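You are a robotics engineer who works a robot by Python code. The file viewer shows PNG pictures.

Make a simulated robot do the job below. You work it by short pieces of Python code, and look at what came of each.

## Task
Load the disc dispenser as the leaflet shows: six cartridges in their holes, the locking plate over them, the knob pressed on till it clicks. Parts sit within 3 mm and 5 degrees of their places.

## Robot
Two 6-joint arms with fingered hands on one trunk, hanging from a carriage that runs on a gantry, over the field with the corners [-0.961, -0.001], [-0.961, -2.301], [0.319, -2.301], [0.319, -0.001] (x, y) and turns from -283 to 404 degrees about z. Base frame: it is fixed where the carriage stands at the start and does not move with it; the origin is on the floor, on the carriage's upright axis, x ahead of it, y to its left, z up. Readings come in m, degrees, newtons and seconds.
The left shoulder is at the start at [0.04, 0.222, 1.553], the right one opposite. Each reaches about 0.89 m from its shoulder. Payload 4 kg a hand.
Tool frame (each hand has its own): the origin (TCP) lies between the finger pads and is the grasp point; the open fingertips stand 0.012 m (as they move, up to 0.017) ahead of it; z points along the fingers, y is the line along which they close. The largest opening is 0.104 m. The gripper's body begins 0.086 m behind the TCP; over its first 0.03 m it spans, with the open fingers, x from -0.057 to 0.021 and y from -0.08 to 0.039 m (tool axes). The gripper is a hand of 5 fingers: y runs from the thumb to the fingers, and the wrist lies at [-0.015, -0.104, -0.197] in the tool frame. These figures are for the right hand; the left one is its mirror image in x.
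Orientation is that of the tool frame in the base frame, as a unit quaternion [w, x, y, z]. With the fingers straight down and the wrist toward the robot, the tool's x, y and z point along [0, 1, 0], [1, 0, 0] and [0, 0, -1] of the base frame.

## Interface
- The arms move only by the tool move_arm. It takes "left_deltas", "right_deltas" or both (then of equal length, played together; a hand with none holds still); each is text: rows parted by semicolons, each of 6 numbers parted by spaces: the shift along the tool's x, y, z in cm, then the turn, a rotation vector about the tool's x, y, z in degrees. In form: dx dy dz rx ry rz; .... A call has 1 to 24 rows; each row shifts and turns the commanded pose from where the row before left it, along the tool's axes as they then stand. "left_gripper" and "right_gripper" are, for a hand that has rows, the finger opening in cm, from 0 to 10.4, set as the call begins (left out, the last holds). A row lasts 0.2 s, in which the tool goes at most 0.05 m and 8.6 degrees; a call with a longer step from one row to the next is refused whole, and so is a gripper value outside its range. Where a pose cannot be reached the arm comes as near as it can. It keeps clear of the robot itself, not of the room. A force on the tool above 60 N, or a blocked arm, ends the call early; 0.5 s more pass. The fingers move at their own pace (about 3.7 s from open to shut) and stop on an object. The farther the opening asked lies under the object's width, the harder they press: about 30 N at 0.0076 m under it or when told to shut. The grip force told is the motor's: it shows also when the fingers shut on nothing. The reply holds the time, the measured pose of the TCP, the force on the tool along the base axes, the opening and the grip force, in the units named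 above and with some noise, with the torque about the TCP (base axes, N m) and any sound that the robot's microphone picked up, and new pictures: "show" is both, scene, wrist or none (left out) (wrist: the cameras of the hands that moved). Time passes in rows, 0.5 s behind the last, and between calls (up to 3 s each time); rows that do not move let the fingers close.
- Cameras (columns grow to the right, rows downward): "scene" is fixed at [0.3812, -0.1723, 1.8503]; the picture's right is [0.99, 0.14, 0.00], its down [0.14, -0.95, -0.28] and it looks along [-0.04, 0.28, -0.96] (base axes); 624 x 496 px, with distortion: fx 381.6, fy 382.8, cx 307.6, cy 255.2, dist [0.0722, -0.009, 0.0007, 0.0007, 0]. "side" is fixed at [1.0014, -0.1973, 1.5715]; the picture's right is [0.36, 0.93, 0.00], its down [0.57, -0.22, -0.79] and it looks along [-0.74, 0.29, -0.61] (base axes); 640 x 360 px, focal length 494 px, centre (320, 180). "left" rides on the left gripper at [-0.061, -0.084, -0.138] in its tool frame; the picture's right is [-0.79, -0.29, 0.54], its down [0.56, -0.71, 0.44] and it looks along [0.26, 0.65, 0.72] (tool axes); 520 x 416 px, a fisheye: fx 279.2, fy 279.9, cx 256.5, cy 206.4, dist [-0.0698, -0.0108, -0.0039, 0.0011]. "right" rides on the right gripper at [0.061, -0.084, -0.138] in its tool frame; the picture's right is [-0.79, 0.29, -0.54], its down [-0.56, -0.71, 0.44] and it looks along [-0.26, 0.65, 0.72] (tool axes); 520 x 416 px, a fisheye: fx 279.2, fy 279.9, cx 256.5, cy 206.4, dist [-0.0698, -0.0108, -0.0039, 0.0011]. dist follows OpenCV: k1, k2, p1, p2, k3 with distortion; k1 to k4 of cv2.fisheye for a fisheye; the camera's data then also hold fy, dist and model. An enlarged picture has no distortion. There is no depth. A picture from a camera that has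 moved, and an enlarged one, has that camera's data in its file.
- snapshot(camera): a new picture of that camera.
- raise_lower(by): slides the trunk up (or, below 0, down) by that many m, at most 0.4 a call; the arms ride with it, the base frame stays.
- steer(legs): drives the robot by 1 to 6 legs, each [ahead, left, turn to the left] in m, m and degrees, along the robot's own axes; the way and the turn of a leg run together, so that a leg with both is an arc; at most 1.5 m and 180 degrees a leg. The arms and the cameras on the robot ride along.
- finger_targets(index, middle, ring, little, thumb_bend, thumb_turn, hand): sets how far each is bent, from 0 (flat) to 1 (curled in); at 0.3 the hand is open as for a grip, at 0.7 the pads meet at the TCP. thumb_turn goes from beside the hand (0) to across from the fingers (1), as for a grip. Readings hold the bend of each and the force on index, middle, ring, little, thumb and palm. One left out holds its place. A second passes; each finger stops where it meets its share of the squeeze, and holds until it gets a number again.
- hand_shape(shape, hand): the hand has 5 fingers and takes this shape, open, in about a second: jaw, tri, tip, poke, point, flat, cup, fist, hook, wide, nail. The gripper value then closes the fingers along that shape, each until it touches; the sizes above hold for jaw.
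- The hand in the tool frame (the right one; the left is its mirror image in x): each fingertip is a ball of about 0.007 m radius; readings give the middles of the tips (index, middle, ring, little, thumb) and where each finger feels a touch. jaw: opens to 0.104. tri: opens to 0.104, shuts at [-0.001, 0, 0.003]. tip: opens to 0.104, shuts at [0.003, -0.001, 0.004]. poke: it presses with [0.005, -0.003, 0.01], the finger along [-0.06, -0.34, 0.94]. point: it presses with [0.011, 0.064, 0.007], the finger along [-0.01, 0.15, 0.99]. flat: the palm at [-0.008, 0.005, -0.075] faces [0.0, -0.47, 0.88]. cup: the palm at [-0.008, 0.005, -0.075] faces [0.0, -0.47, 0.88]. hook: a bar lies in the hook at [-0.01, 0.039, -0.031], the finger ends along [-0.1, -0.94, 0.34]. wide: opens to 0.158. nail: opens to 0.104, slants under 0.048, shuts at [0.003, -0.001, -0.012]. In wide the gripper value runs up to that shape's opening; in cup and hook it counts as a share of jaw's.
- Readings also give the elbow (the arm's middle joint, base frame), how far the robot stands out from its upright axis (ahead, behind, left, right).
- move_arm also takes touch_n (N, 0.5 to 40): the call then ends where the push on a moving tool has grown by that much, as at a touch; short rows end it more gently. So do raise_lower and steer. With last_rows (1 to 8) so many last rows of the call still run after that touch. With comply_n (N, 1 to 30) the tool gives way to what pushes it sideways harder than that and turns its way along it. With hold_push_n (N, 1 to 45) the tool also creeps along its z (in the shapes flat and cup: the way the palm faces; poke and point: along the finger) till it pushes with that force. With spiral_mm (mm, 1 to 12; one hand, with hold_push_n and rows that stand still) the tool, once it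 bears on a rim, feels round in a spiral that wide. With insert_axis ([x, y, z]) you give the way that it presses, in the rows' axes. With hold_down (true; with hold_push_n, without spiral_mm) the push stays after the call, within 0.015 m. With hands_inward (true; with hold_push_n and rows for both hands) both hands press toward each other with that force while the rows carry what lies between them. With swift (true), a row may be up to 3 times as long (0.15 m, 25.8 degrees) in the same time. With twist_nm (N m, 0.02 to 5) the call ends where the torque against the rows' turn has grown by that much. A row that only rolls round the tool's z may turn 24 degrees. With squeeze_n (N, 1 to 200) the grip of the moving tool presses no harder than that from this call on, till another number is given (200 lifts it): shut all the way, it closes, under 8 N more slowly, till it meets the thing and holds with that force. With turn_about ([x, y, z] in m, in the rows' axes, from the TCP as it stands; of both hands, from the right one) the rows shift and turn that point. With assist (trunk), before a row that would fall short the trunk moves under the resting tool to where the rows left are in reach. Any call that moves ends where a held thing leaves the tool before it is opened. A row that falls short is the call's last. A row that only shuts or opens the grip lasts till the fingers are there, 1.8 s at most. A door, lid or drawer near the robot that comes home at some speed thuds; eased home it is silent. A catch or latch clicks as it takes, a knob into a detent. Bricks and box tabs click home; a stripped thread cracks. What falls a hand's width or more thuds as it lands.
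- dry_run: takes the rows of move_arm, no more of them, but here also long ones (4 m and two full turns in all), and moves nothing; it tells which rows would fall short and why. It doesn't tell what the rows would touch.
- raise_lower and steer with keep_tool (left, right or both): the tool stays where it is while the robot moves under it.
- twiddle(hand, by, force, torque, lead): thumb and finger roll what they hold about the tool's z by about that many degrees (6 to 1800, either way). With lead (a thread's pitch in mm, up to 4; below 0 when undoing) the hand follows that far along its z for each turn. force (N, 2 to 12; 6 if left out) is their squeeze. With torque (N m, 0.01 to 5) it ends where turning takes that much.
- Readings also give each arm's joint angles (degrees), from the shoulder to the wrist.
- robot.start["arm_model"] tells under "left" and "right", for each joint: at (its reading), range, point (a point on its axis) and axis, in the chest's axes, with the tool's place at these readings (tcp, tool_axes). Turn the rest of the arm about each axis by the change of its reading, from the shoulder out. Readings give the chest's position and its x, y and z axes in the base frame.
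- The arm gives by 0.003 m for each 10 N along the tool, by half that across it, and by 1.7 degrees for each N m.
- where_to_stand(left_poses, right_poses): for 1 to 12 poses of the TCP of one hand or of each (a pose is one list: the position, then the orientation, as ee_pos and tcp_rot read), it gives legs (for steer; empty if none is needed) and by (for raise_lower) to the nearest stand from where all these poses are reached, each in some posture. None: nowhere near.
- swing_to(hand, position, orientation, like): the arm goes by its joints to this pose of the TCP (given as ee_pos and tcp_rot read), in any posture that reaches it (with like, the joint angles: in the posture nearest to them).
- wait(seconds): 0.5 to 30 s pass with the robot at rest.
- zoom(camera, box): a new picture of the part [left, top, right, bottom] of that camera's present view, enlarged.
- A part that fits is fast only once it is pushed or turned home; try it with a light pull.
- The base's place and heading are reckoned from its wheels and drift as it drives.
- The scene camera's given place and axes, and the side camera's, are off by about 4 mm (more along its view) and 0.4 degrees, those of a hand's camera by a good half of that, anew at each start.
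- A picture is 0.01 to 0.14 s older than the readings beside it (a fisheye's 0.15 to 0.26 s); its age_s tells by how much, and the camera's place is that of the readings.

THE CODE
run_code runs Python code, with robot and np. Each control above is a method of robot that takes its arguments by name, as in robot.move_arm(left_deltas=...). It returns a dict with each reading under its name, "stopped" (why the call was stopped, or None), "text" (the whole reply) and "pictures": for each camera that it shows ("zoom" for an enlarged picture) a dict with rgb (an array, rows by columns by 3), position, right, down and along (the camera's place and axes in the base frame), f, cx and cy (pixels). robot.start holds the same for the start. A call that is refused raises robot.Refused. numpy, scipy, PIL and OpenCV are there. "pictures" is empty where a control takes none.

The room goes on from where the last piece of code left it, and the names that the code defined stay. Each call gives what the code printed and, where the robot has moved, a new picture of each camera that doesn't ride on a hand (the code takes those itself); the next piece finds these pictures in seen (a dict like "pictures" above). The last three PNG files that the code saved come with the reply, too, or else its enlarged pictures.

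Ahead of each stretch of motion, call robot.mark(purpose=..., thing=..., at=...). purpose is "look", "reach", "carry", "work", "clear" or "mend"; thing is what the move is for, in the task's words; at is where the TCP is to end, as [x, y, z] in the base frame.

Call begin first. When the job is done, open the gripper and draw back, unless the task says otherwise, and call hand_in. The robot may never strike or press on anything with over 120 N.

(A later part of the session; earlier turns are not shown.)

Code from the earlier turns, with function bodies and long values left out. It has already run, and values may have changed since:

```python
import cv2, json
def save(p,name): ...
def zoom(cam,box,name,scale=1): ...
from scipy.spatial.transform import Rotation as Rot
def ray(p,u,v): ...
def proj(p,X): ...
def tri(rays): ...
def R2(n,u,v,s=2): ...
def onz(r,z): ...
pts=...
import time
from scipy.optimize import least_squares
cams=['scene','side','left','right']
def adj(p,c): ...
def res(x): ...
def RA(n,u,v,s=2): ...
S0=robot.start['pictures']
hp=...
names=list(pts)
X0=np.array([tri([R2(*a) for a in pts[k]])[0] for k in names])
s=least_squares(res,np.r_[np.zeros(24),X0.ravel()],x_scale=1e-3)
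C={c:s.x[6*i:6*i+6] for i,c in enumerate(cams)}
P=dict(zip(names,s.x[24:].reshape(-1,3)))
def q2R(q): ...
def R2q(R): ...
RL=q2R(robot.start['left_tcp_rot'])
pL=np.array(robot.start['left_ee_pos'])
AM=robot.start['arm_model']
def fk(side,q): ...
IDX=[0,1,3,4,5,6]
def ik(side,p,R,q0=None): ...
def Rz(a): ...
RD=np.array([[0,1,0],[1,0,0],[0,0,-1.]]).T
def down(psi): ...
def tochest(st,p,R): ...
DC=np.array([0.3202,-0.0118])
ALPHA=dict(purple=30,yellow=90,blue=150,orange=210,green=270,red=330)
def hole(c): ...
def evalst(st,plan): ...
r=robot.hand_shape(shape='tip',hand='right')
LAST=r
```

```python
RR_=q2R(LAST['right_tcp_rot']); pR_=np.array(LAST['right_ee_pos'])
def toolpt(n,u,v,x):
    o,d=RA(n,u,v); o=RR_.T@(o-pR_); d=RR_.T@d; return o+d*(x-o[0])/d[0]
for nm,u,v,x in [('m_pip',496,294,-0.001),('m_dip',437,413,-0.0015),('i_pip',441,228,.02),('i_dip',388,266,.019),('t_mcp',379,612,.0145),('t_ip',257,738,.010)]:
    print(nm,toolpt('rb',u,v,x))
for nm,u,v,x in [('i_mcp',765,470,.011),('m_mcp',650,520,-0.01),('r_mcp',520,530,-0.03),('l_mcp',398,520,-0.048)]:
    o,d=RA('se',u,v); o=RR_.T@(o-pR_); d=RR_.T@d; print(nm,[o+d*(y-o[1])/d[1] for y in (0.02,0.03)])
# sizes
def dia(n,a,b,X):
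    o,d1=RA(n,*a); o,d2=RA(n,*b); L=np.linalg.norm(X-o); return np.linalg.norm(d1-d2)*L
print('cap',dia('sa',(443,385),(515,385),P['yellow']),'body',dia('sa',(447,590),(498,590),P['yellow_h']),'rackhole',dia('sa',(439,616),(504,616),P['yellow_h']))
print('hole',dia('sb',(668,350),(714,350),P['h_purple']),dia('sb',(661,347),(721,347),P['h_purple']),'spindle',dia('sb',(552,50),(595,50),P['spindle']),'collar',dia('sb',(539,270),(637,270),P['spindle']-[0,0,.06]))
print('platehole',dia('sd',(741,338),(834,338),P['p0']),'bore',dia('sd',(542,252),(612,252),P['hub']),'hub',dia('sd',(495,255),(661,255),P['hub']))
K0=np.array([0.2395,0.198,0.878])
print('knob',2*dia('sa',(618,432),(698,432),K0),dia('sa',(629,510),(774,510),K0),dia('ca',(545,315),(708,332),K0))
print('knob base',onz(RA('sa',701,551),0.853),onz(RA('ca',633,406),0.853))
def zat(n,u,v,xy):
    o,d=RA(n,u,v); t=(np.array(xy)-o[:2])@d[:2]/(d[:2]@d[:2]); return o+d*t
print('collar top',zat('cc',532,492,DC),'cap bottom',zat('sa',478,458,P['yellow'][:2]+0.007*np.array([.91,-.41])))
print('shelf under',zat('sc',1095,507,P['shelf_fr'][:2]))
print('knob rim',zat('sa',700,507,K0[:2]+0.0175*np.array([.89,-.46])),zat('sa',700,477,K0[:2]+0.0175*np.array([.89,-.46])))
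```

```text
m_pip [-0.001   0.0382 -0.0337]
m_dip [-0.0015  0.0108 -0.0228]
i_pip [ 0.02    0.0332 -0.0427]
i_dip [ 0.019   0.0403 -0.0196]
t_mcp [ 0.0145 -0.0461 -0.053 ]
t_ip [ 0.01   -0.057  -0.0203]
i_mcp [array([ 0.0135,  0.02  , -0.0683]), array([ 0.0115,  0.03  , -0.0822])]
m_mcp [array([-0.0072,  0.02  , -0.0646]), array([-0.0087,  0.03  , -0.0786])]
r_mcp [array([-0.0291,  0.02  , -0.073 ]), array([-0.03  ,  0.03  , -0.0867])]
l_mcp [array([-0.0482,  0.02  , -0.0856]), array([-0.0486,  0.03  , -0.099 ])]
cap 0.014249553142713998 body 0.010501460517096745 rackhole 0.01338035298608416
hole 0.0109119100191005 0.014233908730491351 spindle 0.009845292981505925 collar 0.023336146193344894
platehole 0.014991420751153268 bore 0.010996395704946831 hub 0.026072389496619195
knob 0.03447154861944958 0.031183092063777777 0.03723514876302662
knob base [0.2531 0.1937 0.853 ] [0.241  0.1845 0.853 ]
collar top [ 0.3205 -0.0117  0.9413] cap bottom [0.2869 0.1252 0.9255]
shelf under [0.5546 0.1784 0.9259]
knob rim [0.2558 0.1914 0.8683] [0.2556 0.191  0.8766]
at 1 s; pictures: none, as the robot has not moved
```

```python
def chain(ps,rs,n=5):
    out=[]
    for a,b,ra,rb in zip(ps[:-1],ps[1:],rs[:-1],rs[1:]):
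        for t in np.linspace(0,1,n): out.append(np.r_[np.array(a)*(1-t)+np.array(b)*t,ra*(1-t)+rb*t])
    return out
def handmodel(w):
    s=(w-0.014)/0.086; L=lambda a,b:np.array(a)*(1-s)+np.array(b)*s
    H={}
    H['index']=chain([[.012,.026,-.077],L([.008,.032,-.034],[.011,.041,-.037]),L([.006,.023,-.011],[.011,.050,-.013]),L([.004,.013,.004],[.0104,.0574,.004])],[.011,.0105,.009,.007])
    H['thumb']=chain([[.008,-.032,-.094],L([.007,-.032,-.05],[.004,-.046,-.053]),L([.004,-.024,-.017],[.001,-.056,-.02]),L([.0026,-.015,.003],[0,-.059,.001])],[.018,.013,.0105,.008])
    H['middle']=chain([[-.009,.029,-.078],[-.01,.034,-.034],[-.01,.009,-.025],[-.01,-.0034,-.044]],[.011,.011,.0095,.007])
    H['ring']=chain([[-.03,.025,-.081],[-.028,.027,-.037],[-.027,.001,-.035],[-.026,-.0075,-.053]],[.011,.0105,.009,.007])
    H['little']=chain([[-.048,.02,-.087],[-.045,.019,-.048],[-.042,-.002,-.042],[-.041,-.01,-.056]],[.0105,.0095,.0085,.007])
    H['palm']=sum([chain([[x,.022,-.084],[x,-.04,-.122]],[.016,.018],6) for x in (.007,-.01,-.026,-.043)],[])
    H['wrist']=chain([[-.015,-.055,-.13],[-.015,-.075,-.158],[-.015,-.104,-.197]],[.038,.045,.062],3)
    H['cam']=chain([[.061,-.084,-.138],[.068,-.10,-.157]],[.017,.019],2)
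    lab=sum([[k]*len(v) for k,v in H.items()],[]); return np.array(sum(H.values(),[])),lab
def sd_cyl(X,c,r,z0,z1):
    a=np.hypot(X[:,0]-c[0],X[:,1]-c[1])-r; b=np.maximum(z0-X[:,2],X[:,2]-z1)
    return np.hypot(np.maximum(a,0),np.maximum(b,0))+np.minimum(np.maximum(a,b),0)
def sd_box(X,lo,hi):
    d=np.maximum(np.array(lo)-X,X-np.array(hi)); return np.linalg.norm(np.maximum(d,0),axis=1)+np.minimum(d.max(1),0)
def sd_leaf(X):
    u=np.array([0,.144,.263]);u/=np.linalg.norm(u);n=np.array([0,-u[2],u[1]]);Y=X-[0,.1886,.937]
    return sd_box(np.stack([X[:,0],Y@u,Y@n],1),[.13,0,-.005],[.548,.3,0])
RX=dict(blue=.2005,black=.2404,yellow=.2803,red=.3203,pink=.3602,green=.4002,orange=.4401,purple=.4801)
def obstacles(inrack,placed):
    O={'table':lambda X:sd_box(X,[.12,-.106,0],[.56,.4,.853]),'rack':lambda X:sd_box(X,[.181,.112,.85],[.5,.143,.878]),
       'shelf':lambda X:sd_box(X,[.126,.1785,.926],[.555,.4,.9312]),'wallL':lambda X:sd_box(X,[.126,.1785,.85],[.132,.4,.93]),'leaf':sd_leaf,
       'body':lambda X:sd_cyl(X,DC,.052,.85,.9135),'collar':lambda X:sd_cyl(X,DC,.012,.85,.9415),'spindle':lambda X:sd_cyl(X,DC,.005,.85,.9905)}
    for c in inrack: O['r_'+c]=lambda X,c=c:sd_cyl(X,(RX[c],.1277),.007,.85,.944)
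    for c in placed: O['p_'+c]=lambda X,c=c:sd_cyl(X,hole(c),.007,.85,CT)
    return O
CT=0.956
PC=np.array([.003,-.001,.004])
def clear(H,R,c,O,pc=PC):
    S,lab=H; X=(S[:,:3]-pc)@R.T+c; best=(9,'','')
    for k,f in O.items():
        d=f(X)-S[:,3]; i=d.argmin()
        if d[i]<best[0]: best=(d[i],k,lab[i])
    return best
def ori(psi,ty=0,tx=0): return down(psi)@Rot.from_euler('x',tx,degrees=True).as_matrix()@Rot.from_euler('y',ty,degrees=True).as_matrix()
Hk=handmodel(.046); O=obstacles(['black','pink'],list(ALPHA)); KC=np.array([.2397,.1995,.871])
out=[]
for psi in range(-60,250,10):
    b=[]
    for ty in range(-80,81,10):
        for tx in (-20,-10,0,10,20):
            d=clear(Hk,ori(psi,ty,tx),KC,O); b.append((round(d[0]*1000,1),psi,ty,tx,d[1],d[2]))
    print(max(b), max(x for x in b if x[3]==0))
```

```text
(np.float64(-13.1), -60, 40, 20, 'shelf', 'thumb') (np.float64(-16.4), -60, 60, 0, 'wallL', 'wrist')
(np.float64(-14.9), -50, 40, 20, 'rack', 'little') (np.float64(-17.2), -50, -40, 0, 'leaf', 'palm')
(np.float64(-14.1), -40, 30, 10, 'leaf', 'thumb') (np.float64(-14.5), -40, 40, 0, 'shelf', 'thumb')
(np.float64(-13.1), -30, 40, 0, 'shelf', 'thumb') (np.float64(-13.1), -30, 40, 0, 'shelf', 'thumb')
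(np.float64(-9.9), -20, 40, -20, 'rack', 'little') (np.float64(-16.5), -20, 20, 0, 'r_black', 'palm')
(np.float64(-11.7), -10, 20, 20, 'shelf', 'thumb') (np.float64(-15.3), -10, 20, 0, 'r_black', 'palm')
(np.float64(-10.1), 0, 30, 20, 'r_black', 'little') (np.float64(-12.5), 0, 20, 0, 'r_black', 'palm')
(np.float64(-8.5), 10, 30, 20, 'shelf', 'index') (np.float64(-11.8), 10, 30, 0, 'r_black', 'palm')
(np.float64(-9.8), 20, 20, -10, 'leaf', 'index') (np.float64(-11.3), 20, 40, 0, 'r_black', 'thumb')
(np.float64(-9.2), 30, 40, 10, 'shelf', 'index') (np.float64(-11.5), 30, 30, 0, 'shelf', 'index')
(np.float64(-10.5), 40, 30, -10, 'shelf', 'index') (np.float64(-11.5), 40, 30, 0, 'shelf', 'index')
(np.float64(-12.2), 50, 30, -10, 'r_black', 'thumb') (np.float64(-12.3), 50, 30, 0, 'leaf', 'palm')
(np.float64(-11.3), 60, 30, -10, 'shelf', 'middle') (np.float64(-16.3), 60, 10, 0, 'leaf', 'palm')
(np.float64(-12.7), 70, 10, -20, 'leaf', 'middle') (np.float64(-14.9), 70, 20, 0, 'leaf', 'palm')
(np.float64(-12.2), 80, -10, -20, 'shelf', 'middle') (np.float64(-17.1), 80, 40, 0, 'shelf', 'palm')
(np.float64(-12.2), 90, -10, -20, 'shelf', 'middle') (np.float64(-16.4), 90, 10, 0, 'leaf', 'palm')
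(np.float64(-12.3), 100, -20, -20, 'shelf', 'middle') (np.float64(-15.6), 100, -80, 0, 'shelf', 'palm')
(np.float64(-12.8), 110, -20, -20, 'leaf', 'index') (np.float64(-13.2), 110, -30, 0, 'leaf', 'palm')
(np.float64(-12.1), 120, -60, -20, 'table', 'cam') (np.float64(-16.3), 120, -60, 0, 'shelf', 'palm')
(np.float64(-10.4), 130, -80, 20, 'shelf', 'little') (np.float64(-11.7), 130, -60, 0, 'shelf', 'ring')
(np.float64(-5.4), 140, -80, 20, 'shelf', 'little') (np.float64(-9.7), 140, -70, 0, 'shelf', 'little')
(np.float64(-10.9), 150, -70, 20, 'r_black', 'thumb') (np.float64(-15.8), 150, -10, 0, 'leaf', 'palm')
(np.float64(-10.6), 160, -30, -10, 'shelf', 'ring') (np.float64(-13.1), 160, -30, 0, 'leaf', 'palm')
(np.float64(-11.2), 170, -30, -10, 'leaf', 'ring') (np.float64(-12.0), 170, -40, 0, 'p_yellow', 'cam')
(np.float64(-10.7), 180, -30, 10, 'shelf', 'ring') (np.float64(-12.8), 180, -30, 0, 'shelf', 'middle')
(np.float64(-10.4), 190, -60, 20, 'r_black', 'palm') (np.float64(-12.3), 190, -30, 0, 'leaf', 'little')
(np.float64(-10.7), 200, -30, 10, 'shelf', 'ring') (np.float64(-12.7), 200, 20, 0, 'shelf', 'ring')
(np.float64(-10.6), 210, -40, 0, 'leaf', 'little') (np.float64(-10.6), 210, -40, 0, 'leaf', 'little')
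(np.float64(-9.7), 220, -50, 0, 'leaf', 'little') (np.float64(-9.7), 220, -50, 0, 'leaf', 'little')
(np.float64(-7.5), 230, -60, 10, 'shelf', 'little') (np.float64(-16.3), 230, 20, 0, 'leaf', 'palm')
(np.float64(-13.3), 240, -20, 20, 'leaf', 'thumb') (np.float64(-17.0), 240, 30, 0, 'leaf', 'palm')
at 1 s; pictures: none, as the robot has not moved
```

```python
for kc in [(0.2397,0.165),(0.27,0.165),(0.285,0.165),(0.30,0.165),(0.30,0.175),(0.19,0.165)]:
    b=[]
    for psi in range(0,190,10):
        bb=[]
        for ty in range(-60,61,10):
            for tx in (-15,0,15):
                d=clear(Hk,ori(psi,ty,tx),np.r_[kc,.871],O); bb.append((round(float(d[0])*1000,1),psi,ty,tx,d[1],d[2]))
        b.append(max(bb))
    print(kc,sorted(b)[::-1][:6])
Hc=handmodel(.022)
def search(c,inrack,placed,psis):
    O1=obstacles([k for k in inrack if k!=c],placed)
    print(c,placed)
    for psi in psis:
        bb=[]
        for ty in range(-50,31,10):
            for tx in (-30,-20,-10,0,10,20,30):
                R=ori(psi,ty,tx)
                d1=clear(handmodel(.03),R,np.r_[RX[c],.1277,.936],O1); d2=clear(Hc,R,np.r_[hole(c),CT-.008],O1); d3=clear(Hc,R,np.r_[RX[c],.1277,.96],O1)
                d=min(d1,d2,d3); bb.append((round(float(min(d[0],.008))*1000-.03*abs(ty)-.08*abs(tx),1),round(float(d[0])*1000,1),psi,ty,tx,d[1],d[2]))
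        print('  ',max(bb),[x for x in bb if x[3]==0 and x[4]==0][0][1])
al=list(RX)
search('blue',al,[],range(30,211,15))
search('yellow',al[1:],['blue'],range(90,196,15))
search('purple',al[3:],['blue','yellow'],range(75,166,15))
search('green',['black','pink','red','orange'],['blue','yellow','purple'],range(0,196,15))
search('orange',['black','pink','red','green'],['blue','yellow','purple'],range(0,196,15))
search('orange',['black','pink','red'],['blue','yellow','purple','green'],range(90,151,15))
```

```text
(0.2397, 0.165) [(-1.4, 10, 10, 15, 'shelf', 'index'), (-2.2, 20, 20, 0, 'r_black', 'middle'), (-4.9, 170, -40, 15, 'r_black', 'thumb'), (-5.3, 160, -50, 15, 'rack', 'index'), (-5.3, 30, 20, 0, 'rack', 'thumb'), (-5.6, 0, 0, 15, 'shelf', 'index')]
(0.27, 0.165) [(5.5, 0, 10, 0, 'shelf', 'index'), (1.3, 10, 10, -15, 'shelf', 'index'), (1.2, 20, 20, 15, 'r_black', 'thumb'), (-4.0, 140, -60, 15, 'rack', 'thumb'), (-5.4, 30, 30, 15, 'rack', 'ring'), (-6.0, 150, -50, 15, 'shelf', 'little')]
(0.285, 0.165) [(5.5, 0, 10, 0, 'shelf', 'index'), (2.2, 10, 20, 15, 'rack', 'ring'), (-1.8, 20, 20, 0, 'rack', 'thumb'), (-4.4, 140, -60, 15, 'r_black', 'palm'), (-4.8, 180, -40, -15, 'rack', 'thumb'), (-5.3, 30, 20, 0, 'rack', 'thumb')]
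(0.3, 0.165) [(6.3, 0, 20, 0, 'rack', 'middle'), (3.0, 10, 20, 0, 'rack', 'thumb'), (-1.9, 180, -40, 0, 'rack', 'index'), (-2.1, 20, 20, 0, 'r_pink', 'palm'), (-6.4, 170, -30, 0, 'shelf', 'little'), (-7.7, 160, -30, 0, 'shelf', 'ring')]
(0.3, 0.175) [(4.7, 0, 20, 0, 'shelf', 'index'), (1.8, 10, 30, 0, 'rack', 'little'), (0.1, 180, -50, 0, 'rack', 'index'), (-1.9, 20, 30, -15, 'rack', 'thumb'), (-6.6, 170, -40, 0, 'shelf', 'ring'), (-6.6, 30, 30, -15, 'rack', 'thumb')]
(0.19, 0.165) [(4.9, 0, 10, 0, 'r_black', 'ring'), (3.3, 10, 20, -15, 'table', 'thumb'), (0.6, 170, -50, 15, 'table', 'index'), (0.3, 180, -40, 15, 'shelf', 'little'), (-0.1, 160, -50, 15, 'shelf', 'little'), (-0.1, 20, 20, -15, 'r_black', 'ring')]
blue []
   (7.1, 9.0, 30, -30, 0, 'spindle', 'ring') -12.3
   (7.1, 12.2, 45, -30, 0, 'spindle', 'ring') -12.4
   (7.1, 13.5, 60, -30, 0, 'spindle', 'ring') -10.4
   (7.1, 14.4, 75, -30, 0, 'spindle', 'ring') -4.7
   (7.4, 9.6, 90, -20, 0, 'spindle', 'ring') 2.8
   (6.9, 7.7, 105, 0, 10, 'collar', 'thumb') 5.7
   (5.2, 7.1, 120, -10, 20, 'spindle', 'thumb') 1.9
   (3.0, 5.7, 135, -10, 30, 'spindle', 'thumb') -5.6
   (2.4, 4.8, 150, 0, 30, 'leaf', 'little') -12.3
   (3.6, 6.0, 165, 0, 30, 'spindle', 'thumb') -9.9
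   (4.6, 7.0, 180, 0, 30, 'r_black', 'thumb') -3.0
   (5.6, 8.5, 195, 0, 30, 'r_black', 'thumb') 1.1
   (7.2, 8.4, 210, 0, 10, 'r_black', 'thumb') 6.2
yellow ['blue']
   (2.5, 4.9, 90, 0, 30, 'spindle', 'thumb') -12.3
   (2.7, 4.9, 105, 20, 20, 'spindle', 'thumb') -9.9
   (4.2, 5.6, 120, 20, 10, 'collar', 'thumb') -3.0
   (6.9, 8.7, 135, 10, 10, 'collar', 'thumb') 4.7
   (4.5, 6.4, 150, -10, -20, 'r_red', 'thumb') 3.0
   (0.7, 4.3, 165, -40, -30, 'p_blue', 'index') -1.4
   (-1.5, -1.5, 180, 0, 0, 'r_black', 'index') -1.5
   (-1.9, -0.8, 195, 10, -10, 'leaf', 'wrist') -4.4
purple ['blue', 'yellow']
   (6.9, 8.7, 75, 10, 10, 'collar', 'thumb') 4.7
   (8.0, 10.9, 90, 0, 0, 'collar', 'thumb') 10.9
   (7.4, 8.4, 105, 20, 0, 'p_yellow', 'index') 5.3
   (3.3, 5.7, 120, 0, -30, 'p_yellow', 'index') -0.6
   (1.3, 3.7, 135, 0, -30, 'p_yellow', 'index') -4.4
   (1.0, 3.4, 150, 0, -30, 'p_yellow', 'index') -4.5
   (2.7, 5.1, 165, 0, -30, 'p_yellow', 'index') -1.3
green ['blue', 'yellow', 'purple']
   (-1.5, -1.5, 0, 0, 0, 'r_orange', 'index') -1.5
   (2.2, 4.4, 15, -20, 20, 'r_orange', 'index') 1.2
   (7.3, 7.6, 30, 10, 0, 'r_orange', 'index') 6.3
   (6.3, 7.7, 45, 20, -10, 'collar', 'index') 5.0
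   (4.9, 7.9, 60, 20, -30, 'spindle', 'index') -3.1
   (2.7, 5.7, 75, 20, -30, 'spindle', 'index') -11.7
   (1.6, 4.0, 90, 0, -30, 'spindle', 'index') -10.2
   (4.3, 7.0, 105, -10, -30, 'spindle', 'index') -10.6
   (5.5, 8.0, 120, -30, -20, 'collar', 'index') -12.1
   (5.2, 7.9, 135, -10, -30, 'spindle', 'middle') -7.5
   (5.0, 8.4, 150, -20, -30, 'r_orange', 'thumb') -12.3
   (1.4, 5.0, 165, -40, -30, 'r_orange', 'thumb') -12.4
   (-1.0, 0.5, 180, -50, 0, 'r_orange', 'thumb') -10.4
   (4.2, 7.8, 195, -40, 30, 'r_pink', 'index') -4.7
orange ['blue', 'yellow', 'purple']
   (-0.8, 0.3, 0, 10, 10, 'collar', 'index') -3.1
   (0.1, 2.6, 15, 30, -20, 'spindle', 'wrist') -11.7
   (-0.4, 2.0, 30, 0, -30, 'r_green', 'thumb') -10.2
   (4.3, 7.0, 45, -10, -30, 'spindle', 'index') -10.6
   (2.6, 5.3, 60, -10, -30, 'p_blue', 'index') -12.1
   (0.8, 3.5, 75, -10, -30, 'p_blue', 'index') -7.5
   (0.6, 3.3, 90, -10, -30, 'p_blue', 'index') -12.3
   (1.8, 4.8, 105, -20, -30, 'p_blue', 'index') -12.4
   (5.8, 6.7, 120, -30, 0, 'p_blue', 'index') -10.4
   (5.0, 7.5, 135, -30, -20, 'r_green', 'index') -4.7
   (4.7, 8.0, 150, -30, -30, 'r_green', 'index') 2.8
   (1.4, 2.2, 165, 0, -10, 'r_green', 'index') -1.4
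   (-0.2, 1.3, 180, -50, 0, 'r_green', 'index') -1.5
   (2.4, 6.0, 195, -40, 30, 'spindle', 'thumb') -5.6
orange ['blue', 'yellow', 'purple', 'green']
   (0.6, 3.3, 90, -10, -30, 'p_blue', 'index') -12.3
   (1.8, 4.8, 105, -20, -30, 'p_blue', 'index') -12.4
   (3.8, 4.4, 120, -20, 0, 'p_green', 'thumb') -10.4
   (1.2, 3.9, 135, -10, 30, 'p_green', 'thumb') -4.7
   (0.7, 3.1, 150, 0, 30, 'p_green', 'thumb') -4.1
at 1 s; pictures: none, as the robot has not moved
```

```python
def pointmodel():
    S,lab=handmodel(.1); lab=np.array(lab); S=S.copy()
    S[lab=='index']=np.array(chain([[.012,.026,-.077],[.0115,.049,-.041],[.011,.060,-.017],[.011,.063,0]],[.011,.0105,.009,.007]))
    S[lab=='thumb']=np.array(chain([[.008,-.032,-.094],[.013,-.03,-.05],[.008,-.012,-.026],[-.008,-.004,-.021]],[.018,.013,.0105,.008]))
    return S,list(lab)
HP=pointmodel(); PT=np.array([.011,.063,0])
O=obstacles(['black','pink'],list(ALPHA)); O['hub']=lambda X:sd_cyl(X,DC,.013,.85,.976); O['plate']=lambda X:sd_cyl(X,DC,.047,.85,.947)
def dragsearch(H,pc,c0,delta,psis):
    for psi in psis:
        bb=[]
        for ty in range(-60,71,10):
            for tx in range(-50,31,10):
                R=ori(psi,ty,tx)
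                d=min(clear(H,R,c0+np.r_[delta,0]*t,O,pc) for t in (0,.5,1))
                bb.append((round(float(d[0])*1000,1),psi,ty,tx,d[1],d[2]))
        print('  ',max(bb))
for delta in [(0.04,-0.035),(-0.05,-0.035)]:
    u=-np.array(delta)/np.linalg.norm(delta)
    for off,z in ((0.004,.884),(0.019,.882)):
        print('point',delta,off); dragsearch(HP,PT,np.r_[KC[:2]+u*off,z],delta,range(0,181,15))
```

```text
point (0.04, -0.035) 0.004
   (-11.5, 0, 40, 30, 'r_black', np.str_('middle'))
   (-11.3, 15, 10, 30, 'leaf', np.str_('index'))
   (-10.1, 30, 30, 20, 'shelf', np.str_('index'))
   (-10.5, 45, 20, 20, 'r_black', np.str_('middle'))
   (-8.9, 60, 20, 0, 'shelf', np.str_('index'))
   (-8.8, 75, -10, 0, 'shelf', np.str_('index'))
   (-8.9, 90, -40, 0, 'shelf', np.str_('index'))
   (-6.9, 105, 0, -10, 'shelf', np.str_('index'))
   (-8.6, 120, -50, 0, 'r_black', np.str_('middle'))
   (-10.0, 135, -30, 0, 'hub', np.str_('cam'))
   (-11.3, 150, -30, 0, 'leaf', np.str_('little'))
   (-11.4, 165, -50, 10, 'shelf', np.str_('middle'))
   (-11.9, 180, -40, 0, 'leaf', np.str_('ring'))
point (0.04, -0.035) 0.019
   (-12.1, 0, 40, 20, 'r_black', np.str_('middle'))
   (-11.3, 15, 30, 0, 'r_black', np.str_('middle'))
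   (-10.4, 30, 20, 30, 'leaf', np.str_('index'))
   (-11.8, 45, 0, 10, 'leaf', np.str_('index'))
   (-10.5, 60, 20, 20, 'r_black', np.str_('thumb'))
   (-10.5, 75, 10, 0, 'r_black', np.str_('thumb'))
   (-9.8, 90, -30, -20, 'r_black', np.str_('ring'))
   (-10.3, 105, -40, -10, 'r_black', np.str_('index'))
   (-10.9, 120, -30, 0, 'shelf', np.str_('middle'))
   (-11.8, 135, -30, 0, 'leaf', np.str_('ring'))
   (-11.2, 150, -30, 0, 'leaf', np.str_('ring'))
   (-10.9, 165, -50, 10, 'p_purple', np.str_('cam'))
   (-11.6, 180, -50, 10, 'r_pink', np.str_('thumb'))
point (-0.05, -0.035) 0.004
   (-5.3, 0, 40, 0, 'shelf', np.str_('thumb'))
   (-4.1, 15, 30, -10, 'rack', np.str_('little'))
   (-6.7, 30, 20, -20, 'r_black', np.str_('ring'))
   (-8.0, 45, -20, -30, 'shelf', np.str_('index'))
   (-8.8, 60, -30, -20, 'shelf', np.str_('index'))
   (-6.5, 75, -50, -10, 'shelf', np.str_('palm'))
   (-5.6, 90, -60, 0, 'r_black', np.str_('thumb'))
   (-9.7, 105, 10, 0, 'shelf', np.str_('middle'))
   (-9.6, 120, -40, -10, 'r_black', np.str_('middle'))
   (-9.9, 135, -50, 10, 'shelf', np.str_('middle'))
   (-11.6, 150, -20, 0, 'leaf', np.str_('ring'))
   (-10.7, 165, -30, 0, 'spindle', np.str_('cam'))
   (-11.7, 180, -40, 0, 'leaf', np.str_('ring'))
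point (-0.05, -0.035) 0.019
   (-8.6, 0, 40, 0, 'shelf', np.str_('thumb'))
   (-8.8, 15, 30, -10, 'r_black', np.str_('palm'))
   (-9.9, 30, -10, -40, 'rack', np.str_('ring'))
   (-11.0, 45, -20, -20, 'shelf', np.str_('index'))
   (-10.2, 60, 30, 0, 'shelf', np.str_('index'))
   (-10.0, 75, -10, 10, 'leaf', np.str_('index'))
   (-10.5, 90, 10, 0, 'shelf', np.str_('index'))
   (-10.6, 105, -30, -10, 'r_black', np.str_('little'))
   (-7.9, 120, -50, 0, 'r_black', np.str_('middle'))
   (-10.5, 135, -20, -10, 'hub', np.str_('cam'))
   (-10.9, 150, -30, 0, 'shelf', np.str_('middle'))
   (-12.2, 165, -40, 10, 'leaf', np.str_('little'))
   (-11.8, 180, -50, 0, 'shelf', np.str_('middle'))
at 1 s; pictures: none, as the robot has not moved
```

```python
from scipy.optimize import minimize
def Ok(bx):
    O=obstacles(['pink'],list(ALPHA)); O['hub']=lambda X:sd_cyl(X,DC,.013,.85,.976); O['plate']=lambda X:sd_cyl(X,DC,.047,.85,.947)
    if bx is not None: O['black']=lambda X:np.minimum(sd_cyl(X,(bx,.1277),.007,.925,.944),sd_cyl(X,(bx,.1277),.0053,.85,.93))
    for k in list(O):
        if k.startswith('p_') or k=='collar': O.pop(k)
    return O
def optpose(H,pc,c,O,starts,txmax=25):
    out=[]
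    for s0 in starts:
        f=lambda x:-clear(H,ori(x[0],x[1],np.clip(x[2],-txmax,txmax)),c,O,pc)[0]*1000
        s=minimize(f,s0,method='Nelder-Mead',options=dict(initial_simplex=np.array(s0)+np.r_[np.zeros((1,3)),np.eye(3)*10],maxfev=200,xatol=.5,fatol=.05))
        x=s.x; x[2]=np.clip(x[2],-txmax,txmax); d=clear(H,ori(*x),c,O,pc); out.append((round(float(d[0])*1000,1),[int(round(v)) for v in x],d[1],str(d[2])))
    return sorted(out)[::-1]
st=[(p,t,x) for p in (-30,0,30) for t in (35,50) for x in (-15,15)]
for bx in (None,.2005,.2803,.3203,.2404):
    print('grasp, black at',bx,optpose(handmodel(.044),PC,np.array([.2397,.198,.872]),Ok(bx),st)[:3], optpose(handmodel(.044),PC,np.array([.2397,.198,.872]),Ok(bx),st[::2],txmax=5)[:1])
st=[(p,t,x) for p in (-20,10,40,70,105,130) for t in (-50,0,40) for x in (-20,10)]
for c in ([.2397,.1995,.884],[.2397,.193,.884]):
    print('point',c,optpose(HP,PT,np.array(c),Ok(.2404),st,60)[:6])
    print('open tip index',c,optpose(handmodel(.1),np.array([.0104,.0574,.004]),np.array(c),Ok(.2404),st,60)[:4])
    print('open tip thumb',c,optpose(handmodel(.1),np.array([0,-.059,.001]),np.array(c),Ok(.2404),st,60)[:4])
    print('shut tip',c,optpose(handmodel(.0),PC,np.array(c),Ok(.2404),st,60)[:4])
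```

```text
grasp, black at None [(-1.8, [-2, 34, -2], 'rack', 'little'), (-1.9, [-2, 34, -2], 'rack', 'little'), (-2.0, [-3, 34, -3], 'shelf', 'index')] [(-1.9, [-3, 34, -3], 'rack', 'little')]
grasp, black at 0.2005 [(-2.4, [2, 35, 7], 'rack', 'little'), (-2.4, [1, 35, 6], 'shelf', 'thumb'), (-3.2, [-3, 33, -3], 'black', 'wrist')] [(-2.4, [1, 35, 5], 'black', 'wrist')]
grasp, black at 0.2803 [(-1.8, [-2, 34, -2], 'rack', 'little'), (-1.8, [-2, 34, -2], 'rack', 'little'), (-1.9, [-2, 34, -2], 'rack', 'little')] [(-1.9, [-3, 34, -3], 'shelf', 'thumb')]
grasp, black at 0.3203 [(-1.8, [-2, 34, -2], 'rack', 'little'), (-1.9, [-2, 34, -2], 'rack', 'little'), (-2.0, [-3, 34, -3], 'shelf', 'index')] [(-1.9, [-3, 34, -3], 'rack', 'little')]
grasp, black at 0.2404 [(-4.8, [7, 33, 18], 'shelf', 'index'), (-6.3, [-17, 37, -25], 'shelf', 'thumb'), (-6.4, [-17, 37, -24], 'rack', 'little')] [(-5.8, [15, 38, 5], 'shelf', 'index')]
point [0.2397, 0.1995, 0.884] [(4.1, [132, -66, 5], 'black', 'palm'), (4.1, [132, -67, 5], 'black', 'palm'), (4.0, [137, -71, 10], 'shelf', 'middle'), (3.8, [91, -79, 2], 'black', 'thumb'), (2.1, [115, -42, -6], 'black', 'palm'), (2.0, [114, -41, -6], 'black', 'thumb')]
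open tip index [0.2397, 0.1995, 0.884] [(6.8, [93, -71, -12], 'table', 'cam'), (6.6, [93, -76, -9], 'rack', 'thumb'), (3.6, [136, -66, 3], 'shelf', 'middle'), (1.5, [121, -48, -8], 'black', 'palm')]
open tip thumb [0.2397, 0.1995, 0.884] [(2.1, [-22, 62, -30], 'black', 'palm'), (-1.6, [-15, 41, 4], 'shelf', 'thumb'), (-2.1, [-9, 43, -5], 'black', 'thumb'), (-2.2, [-22, 38, 7], 'black', 'thumb')]
shut tip [0.2397, 0.1995, 0.884] [(-3.7, [11, 42, 17], 'black', 'little'), (-4.2, [-21, 47, -30], 'black', 'ring'), (-7.5, [1, 40, 4], 'black', 'little'), (-8.1, [-92, 16, 60], 'shelf', 'thumb')]
point [0.2397, 0.193, 0.884] [(6.1, [90, -84, 6], 'black', 'thumb'), (4.8, [137, -68, 12], 'black', 'middle'), (4.3, [117, -41, -1], 'black', 'palm'), (4.3, [116, -39, -2], 'black', 'palm'), (4.2, [129, -56, 7], 'black', 'middle'), (4.0, [5, 40, 8], 'rack', 'little')]
open tip index [0.2397, 0.193, 0.884] [(10.9, [91, -75, -10], 'shelf', 'middle'), (10.8, [91, -75, -10], 'shelf', 'middle'), (6.0, [107, -83, 11], 'table', 'cam'), (4.6, [141, -65, 12], 'black', 'middle')]
open tip thumb [0.2397, 0.193, 0.884] [(6.5, [-19, 62, -36], 'black', 'thumb'), (6.4, [-19, 61, -35], 'black', 'palm'), (6.1, [212, -45, -18], 'black', 'palm'), (1.7, [-10, 38, 4], 'shelf', 'thumb')]
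shut tip [0.2397, 0.193, 0.884] [(-1.1, [11, 40, 18], 'black', 'little'), (-2.5, [-25, 45, -38], 'rack', 'little'), (-2.9, [17, 46, -9], 'black', 'ring'), (-3.0, [17, 46, -10], 'shelf', 'index')]
at 1 s; pictures: none, as the robot has not moved
```

```python
def fastik(side,p,R,q0):
    m=AM[side]; q=np.array(q0,float)
    for it in range(25):
        Rr=np.eye(3); t=np.zeros(3); ax=[]; pp=[]
        for i in IDX:
            pt=np.array(m['point'][i]); a=np.array(m['axis'][i]); a=a/np.linalg.norm(a); ax.append(Rr@a); pp.append(Rr@pt+t)
            Ri=cv2.Rodrigues(a*np.radians(q[i]-m['at'][i]))[0]; t=t+Rr@(pt-Ri@pt); Rr=Rr@Ri
        x=Rr@np.array(m['tcp'])+t; Rt=Rr@np.array(m['tool_axes']).T
        e=np.r_[p-x,0.2*cv2.Rodrigues(R@Rt.T)[0].ravel()]
        if np.linalg.norm(e)<2e-4: break
        ax=np.array(ax);pp=np.array(pp); J=np.r_[np.cross(ax,x-pp).T,0.2*ax.T]
        d=np.degrees(np.linalg.solve(J.T@J+1e-5*np.eye(6),J.T@e)); d*=min(1,25/np.abs(d).max()); q[IDX]+=d; q[3]=max(q[3],5)
    return q,np.linalg.norm(e)
PLAN=dict(blue=(90,-20,0),yellow=(135,10,10),purple=(90,0,0),green=(30,10,0),red=(60,20,0),orange=(120,-25,0))
poses=[]
for c,o in PLAN.items():
    R=ori(*o)
    poses+=[(c+' pick',np.r_[RX[c],.1277,.94],R),(c+' up',np.r_[RX[c],.1277,1.0],R),(c+' over',np.r_[hole(c),1.06],R),(c+' put',np.r_[hole(c),.95],R)]
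poses+=[('plate',np.array([.46,-.041,.88]),ori(70)),('plate up',np.array([.32,-.012,1.04]),ori(82)),('drag',np.array([.29,.10,.87]),ori(110)),
        ('knob',np.array([.285,.165,.875]),ori(3,15)),('knob up',np.array([.285,.12,1.03]),ori(3,15)),('knob over',np.array([.32,-.012,1.03]),ori(50,15))]
rg=np.array(AM['right']['range'])
def score(st,verbose=False):
    worst=1e9
    for nm,p,R in poses:
        q,e=fastik('right',*tochest(st,p,R),[15,5,0,70,0,-45,0])
        mg=np.minimum(q-rg[:,0],rg[:,1]-q)[IDX]; m=min(mg.min(),abs(q[5])-15,q[3]-20)-(e>1e-3)*(20+e*100)
        if verbose: print(nm,np.round(q[IDX]),round(m,1))
        worst=min(worst,m)
    return worst
t0=time.time()
for h in (45,60,75,90):
    best=None
    for z in (1.45,1.553):
        u=np.array([np.cos(np.radians(h)),np.sin(np.radians(h))]); l=np.array([-u[1],u[0]])
        x0=np.array([.3,.05])-u*.46+l*.25
        s=minimize(lambda x:-score([x[0],x[1],z,h]),x0,method='Nelder-Mead',options=dict(initial_simplex=x0+np.r_[np.zeros((1,2)),np.eye(2)*.05],maxfev=35))
        print(h,z,s.x,-s.fun,time.time()-t0)
```

```text
45 1.45 [-0.2408 -0.0459] -6.247118515037883 1.131335735321045
45 1.553 [-0.1954 -0.0372] 0.3059025254868075 2.356238842010498
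60 1.45 [-0.2232 -0.177 ] 3.736492500532677 3.428929328918457
60 1.553 [-0.1874 -0.1171] 9.746568433991577 4.452785491943359
75 1.45 [-0.1789 -0.3237] 11.963900225583927 5.495665073394775
75 1.553 [-0.1489 -0.2604] 11.075359841797539 6.480745077133179
90 1.45 [-0.076  -0.4429] 13.40139450401955 7.456543684005737
90 1.553 [-0.0281 -0.3516] 7.345842917293421 8.42884111404419
at 1 s; pictures: none, as the robot has not moved
```

```python
print(score([-0.03,-0.37,1.553,90],True))
print(score([-0.05,-0.41,1.50,90],True))
sc=adj(S0['scene'],C['scene']); sd=adj(S0['side'],C['side'])
print('leaf2 br',tri([ray(sc,205,219),ray(sd,317,151)]))
print('tray',tri([ray(sc,178,250),ray(sd,275,145)]))
zoom('scene',[0,60,260,380],'t1',2)
zoom('side',[100,0,400,220],'t2',2)
print(robot.where_to_stand(right_poses=[list(p)+R2q(R) for nm,p,R in poses if nm in('blue pick','yellow pick','yellow over','purple pick','green pick','green over','red over','orange pick','plate','drag','knob','knob up')]))
```

```text
blue pick [  4. -12.  68. -43. -39.  16.] 11.2
blue up [  2. -14.  83. -37. -49.   4.] 8.5
blue over [-18.  -4. 116. -21. -61.  -5.] 19.5
blue put [-17.  -2.  94. -26. -41.   7.] 21.1
yellow pick [ 23.  13.  57.  40. -72. -54.] 35.6
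yellow up [ 19.  14.  74.  40. -81. -46.] 33.5
yellow over [ -3.  32. 105.  55. -83. -32.] 31.9
yellow put [  1.  23.  84.  49. -74. -48.] 40.9
purple pick [ 12.  27.  59.  42. -39. -22.] 24.0
purple up [  7.  32.  74.  39. -47. -11.] 31.8
purple over [-23.  29. 118.  17. -56.  16.] 26.3
purple put [-18.  19.  97.  16. -42.   3.] 26.9
green pick [  7.  10.  65. -24. -48.  77.] 32.6
green up [  5.  12.  79. -19. -59.  71.] 34.7
green over [-25.   2. 119. -28. -69.  69.] 24.7
green put [-23.   2.  96. -34. -51.  81.] 24.7
red pick [  1.  11.  76.   8. -36.  36.] 20.7
red up [ -2.  13.  90.   8. -47.  39.] 31.6
red over [-35.  32. 119.   6. -43.  62.] 25.1
red put [-27.  20.  97.   8. -30.  47.] 14.8
orange pick [  4.  22.  70.  33. -33. -52.] 18.2
orange up [  0.  26.  84.  29. -41. -43.] 26.4
orange over [-29.   8. 125.   4. -52. -33.] 19.1
orange put [-25.   5. 103.   4. -34. -37.] 18.9
plate [-17.  24.  74.   8. -24.  28.] 8.5
plate up [-23.  17. 117.   4. -57.  19.] 26.6
drag [  7.  10.  64.  34. -39. -39.] 24.0
knob [ 28.  -4.  17. -60. -47. 137.] -2.8
knob up [  7.  -8.  81. -46. -76.  99.] 15.0
knob over [-25.  12. 114.  -9. -53.  57.] 30.3
-2.8368473474663745
blue pick [  9. -10.  74. -34. -48.   7.] 12.6
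blue up [  9. -12.  86. -32. -58.  -1.] 10.7
blue over [ -9.   1. 119. -16. -72.  -6.] 24.4
blue put [-11.   1. 100. -19. -52.   1.] 24.2
yellow pick [ 30.  15.  56.  40. -77. -53.] 35.8
yellow up [ 27.  16.  70.  41. -87. -45.] 28.3
yellow over [  6.  35. 103.  60. -89. -30.] 25.9
yellow put [  7.  26.  85.  51. -80. -45.] 34.6
purple pick [ 19.  30.  58.  41. -46. -22.] 30.5
purple up [ 15.  34.  72.  40. -53. -12.] 38.5
purple over [-16.  37. 119.  24. -63.  19.] 24.6
purple put [-13.  24. 101.  20. -50.   6.] 35.2
green pick [ 13.  13.  67. -18. -55.  71.] 35.6
green up [ 12.  14.  80. -14. -66.  67.] 37.4
green over [-17.   8. 123. -22. -81.  66.] 20.7
green put [-18.   5. 103. -27. -62.  74.] 28.3
red pick [  6.  14.  79.  11. -44.  36.] 29.2
red up [  5.  16.  91.  12. -55.  38.] 39.3
red over [-31.  44. 122.  13. -48.  69.] 21.7
red put [-24.  26. 103.  12. -38.  50.] 23.5
orange pick [ 10.  25.  72.  34. -40. -50.] 25.4
orange up [  7.  29.  84.  32. -48. -42.] 33.4
orange over [-22.  16. 129.   8. -63. -27.] 15.2
orange put [-21.  10. 109.   7. -44. -34.] 29.3
plate [-15.  29.  82.  13. -33.  27.] 17.7
plate up [-17.  24. 120.  10. -67.  22.] 23.5
drag [ 10.  13.  68.  33. -47. -35.] 31.7
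knob [ 29.  -3.  28. -51. -54. 123.] 8.3
knob up [ 14.  -5.  82. -42. -82.  93.] 17.6
knob over [-19.  19. 118.  -3. -64.  57.] 25.9
8.256857578307518
leaf2 br (array([0.0373, 0.1788, 0.8616]), [1.9, 1.9])
tray (array([-0.0108,  0.0806,  0.8727]), [0.9, 0.9])
{'stopped': None, 'text': 'legs: None\nby: None', 'legs': None, 'by': None, 'pictures': {}}
at 1 s; pictures: scene, side, t1.png, t2.png
```

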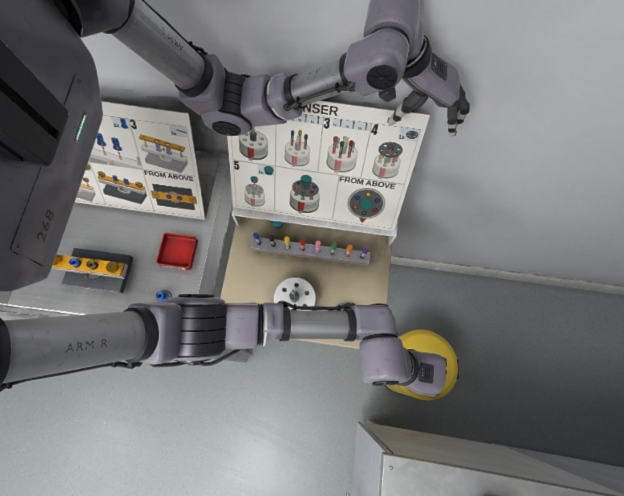

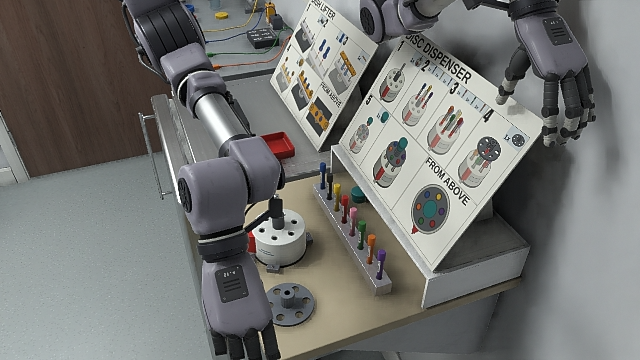

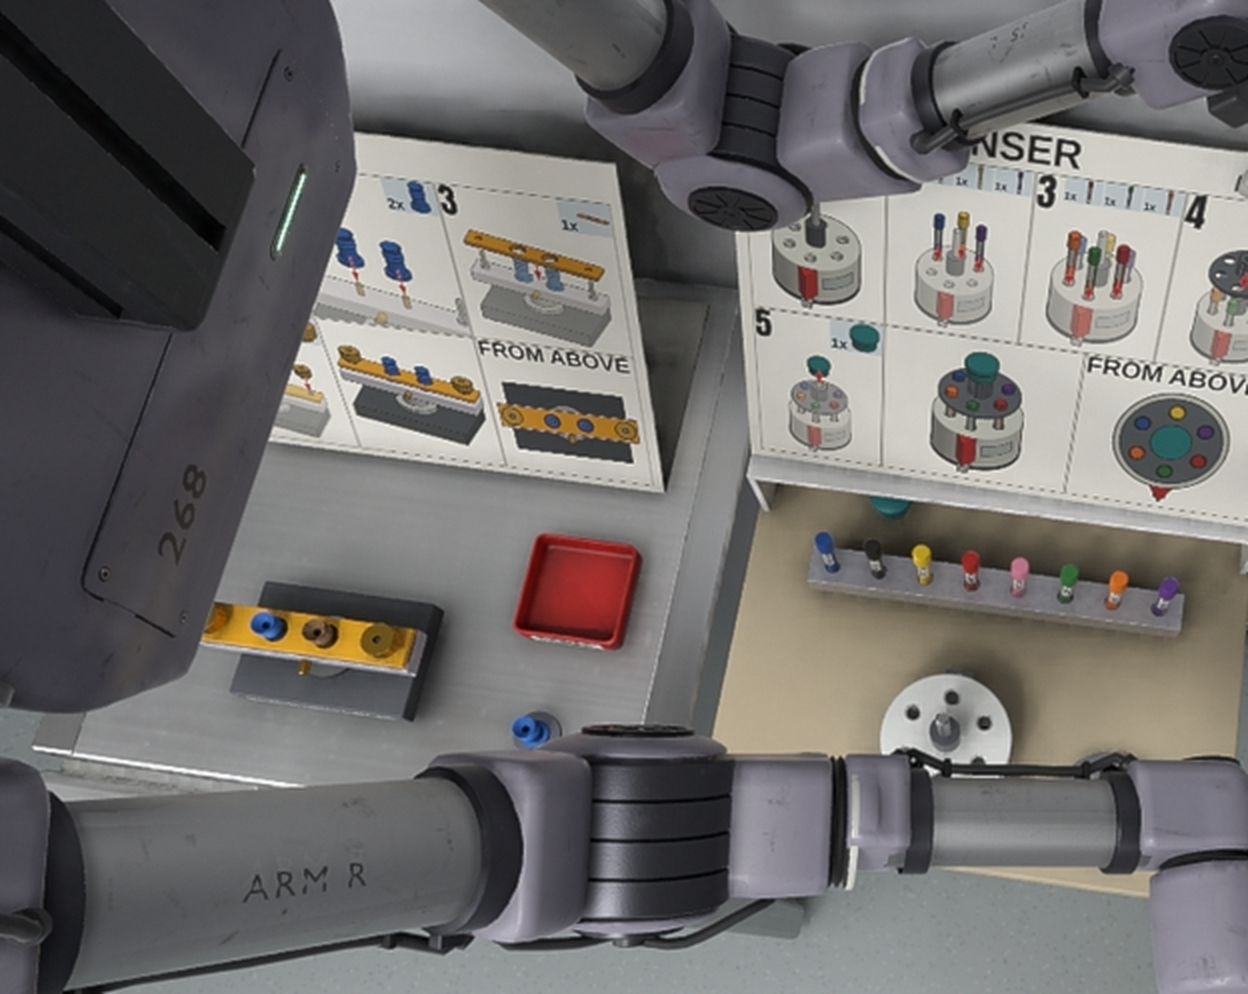

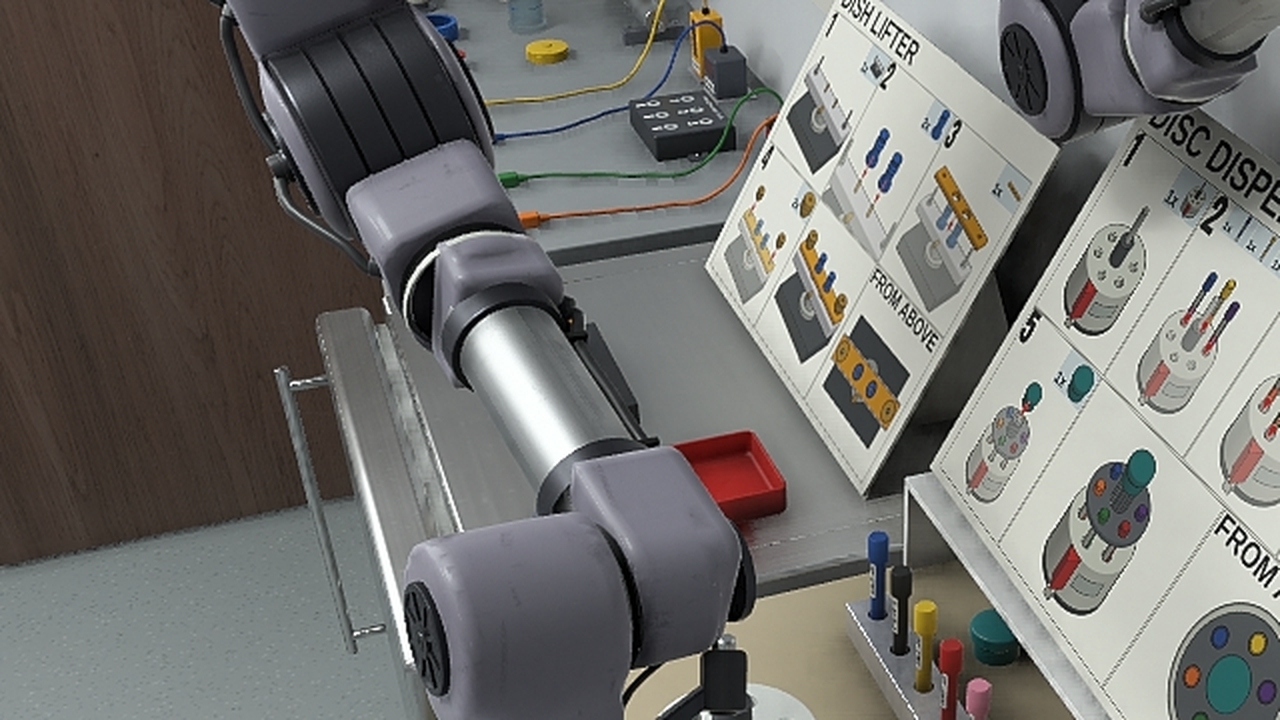

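```python
PD={nm:list(map(float,p))+list(map(float,R2q(R))) for nm,p,R in poses}
for sub in (['blue pick'],['yellow pick'],['knob'],['knob up'],['drag'],['blue pick','blue put','purple pick','purple put'],['blue pick','yellow pick','purple pick','yellow over'],['green pick','green over','red over','orange pick','plate'],['drag','knob','knob up'],['blue pick','yellow pick','yellow over','purple pick','green pick','green over','red over','orange pick','plate']):
    print(sub,robot.where_to_stand(right_poses=[PD[k] for k in sub])['text'].replace('\n',' '))
```

```text
['blue pick'] legs: [[-0.15, 0.0, 0.0], [0.0, 0.0, 30.0]] by: 0.0
['yellow pick'] legs: [[-0.075, 0.0, 0.0], [0.0, 0.0, 30.0]] by: -0.1
['knob'] legs: [[-0.15, 0.0, 0.0], [0.0, 0.0, 30.0]] by: -0.1
['knob up'] legs: [[-0.225, -0.075, 0.0], [0.0, 0.0, 30.0]] by: 0.0
['drag'] legs: [[0.0, 0.0, 30.0]] by: -0.1
['blue pick', 'blue put', 'purple pick', 'purple put'] legs: [[0.0, -0.075, 0.0], [0.0, 0.0, 90.0]] by: 0.0
['blue pick', 'yellow pick', 'purple pick', 'yellow over'] legs: None by: None
['green pick', 'green over', 'red over', 'orange pick', 'plate'] legs: [[-0.15, 0.0, 0.0], [0.0, 0.0, 30.0]] by: -0.4
['drag', 'knob', 'knob up'] legs: [[-0.075, 0.0, 0.0], [0.0, 0.0, 60.0]] by: 0.0
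['blue pick', 'yellow pick', 'yellow over', 'purple pick', 'green pick', 'green over', 'red over', 'orange pick', 'plate'] legs: None by: None
at 1 s; pictures: scene, side
```

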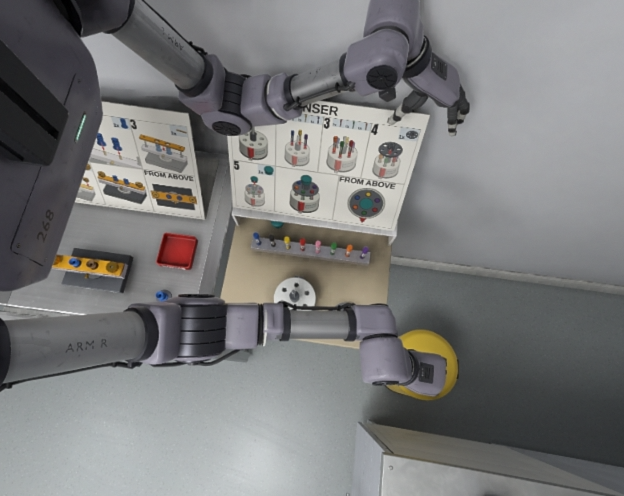

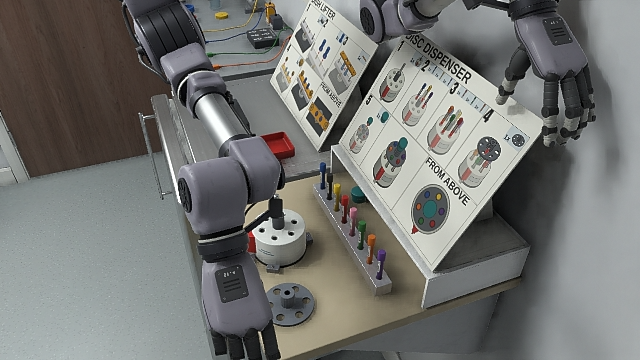

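```python
ST=[-0.05,-0.40,1.50,90]
def rel(p,R):
    a,b=tochest(ST,p,R); return list(map(float,a+[0,-.002,1.5527]))+list(map(float,R2q(b)))
for i in range(0,len(poses),6):
    print([n for n,_,_ in poses[i:i+6]],robot.where_to_stand(right_poses=[rel(p,R) for n,p,R in poses[i:i+6]])['text'].replace('\n',' '))
def sweep(legs,ptsb):
    x=np.zeros(2);h=0
    for a,l,t in legs:
        for i in range(100):
            x=x+Rz(h+t/200)[:2,:2]@np.array([a,l])/100; h+=t/100
            if i%10==9: print(np.round(x,3),round(h),[np.round(x+Rz(h)[:2,:2]@np.array(p),2) for p in ptsb])
def arcleg(d,t):
    th=np.radians(t); M=np.array([[np.sin(th),np.cos(th)-1],[1-np.cos(th),np.sin(th)]])/th; v=np.linalg.solve(M,d); return [float(v[0]),float(v[1]),t]
legs=[[0,-0.2,0],arcleg([-0.05,-0.2],90)]; print(legs)
sweep(legs,[[.615,.376],[.61,-.13]])
```

```text
['blue pick', 'blue up', 'blue over', 'blue put', 'yellow pick', 'yellow up'] legs: [[0.075, 0.0, 0.0], [0.0, 0.0, 15.0]] by: 0.0
['yellow over', 'yellow put', 'purple pick', 'purple up', 'purple over', 'purple put'] legs: [[0.075, -0.075, 0.0]] by: 0.0
['green pick', 'green up', 'green over', 'green put', 'red pick', 'red up'] legs: [] by: -0.1
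['red over', 'red put', 'orange pick', 'orange up', 'orange over', 'orange put'] legs: [[0.0, -0.075, 0.0]] by: -0.1
['plate', 'plate up', 'drag', 'knob', 'knob up', 'knob over'] legs: [[0.15, 0.0, 0.0]] by: 0.0
[[0, -0.2, 0], [-0.1963495408493621, -0.11780972450961728, 90]]
[ 0.   -0.02] 0 [array([0.62, 0.36]), array([ 0.61, -0.15])]
[ 0.   -0.04] 0 [array([0.62, 0.34]), array([ 0.61, -0.17])]
[ 0.   -0.06] 0 [array([0.62, 0.32]), array([ 0.61, -0.19])]
[ 0.   -0.08] 0 [array([0.62, 0.3 ]), array([ 0.61, -0.21])]
[ 0.  -0.1] 0 [array([0.62, 0.28]), array([ 0.61, -0.23])]
[ 0.   -0.12] 0 [array([0.62, 0.26]), array([ 0.61, -0.25])]
[ 0.   -0.14] 0 [array([0.62, 0.24]), array([ 0.61, -0.27])]
[ 0.   -0.16] 0 [array([0.62, 0.22]), array([ 0.61, -0.29])]
[ 0.   -0.18] 0 [array([0.62, 0.2 ]), array([ 0.61, -0.31])]
[ 0.  -0.2] 0 [array([0.62, 0.18]), array([ 0.61, -0.33])]
[-0.019 -0.213] 9 [array([0.53, 0.25]), array([ 0.6 , -0.25])]
[-0.035 -0.229] 18 [array([0.43, 0.32]), array([ 0.59, -0.16])]
[-0.049 -0.248] 27 [array([0.33, 0.37]), array([ 0.55, -0.09])]
[-0.059 -0.268] 36 [array([0.22, 0.4 ]), array([ 0.51, -0.01])]
[-0.066 -0.29 ] 45 [array([0.1 , 0.41]), array([0.46, 0.05])]
[-0.07  -0.312] 54 [array([-0.01,  0.41]), array([0.39, 0.1 ])]
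[-0.07  -0.335] 63 [array([-0.13,  0.38]), array([0.32, 0.15])]
[-0.067 -0.358] 72 [array([-0.23,  0.34]), array([0.25, 0.18])]
[-0.06 -0.38] 81 [array([-0.34,  0.29]), array([0.16, 0.2 ])]
[-0.05 -0.4 ] 90 [array([-0.43,  0.21]), array([0.08, 0.21])]
at 1 s; pictures: scene, side
```

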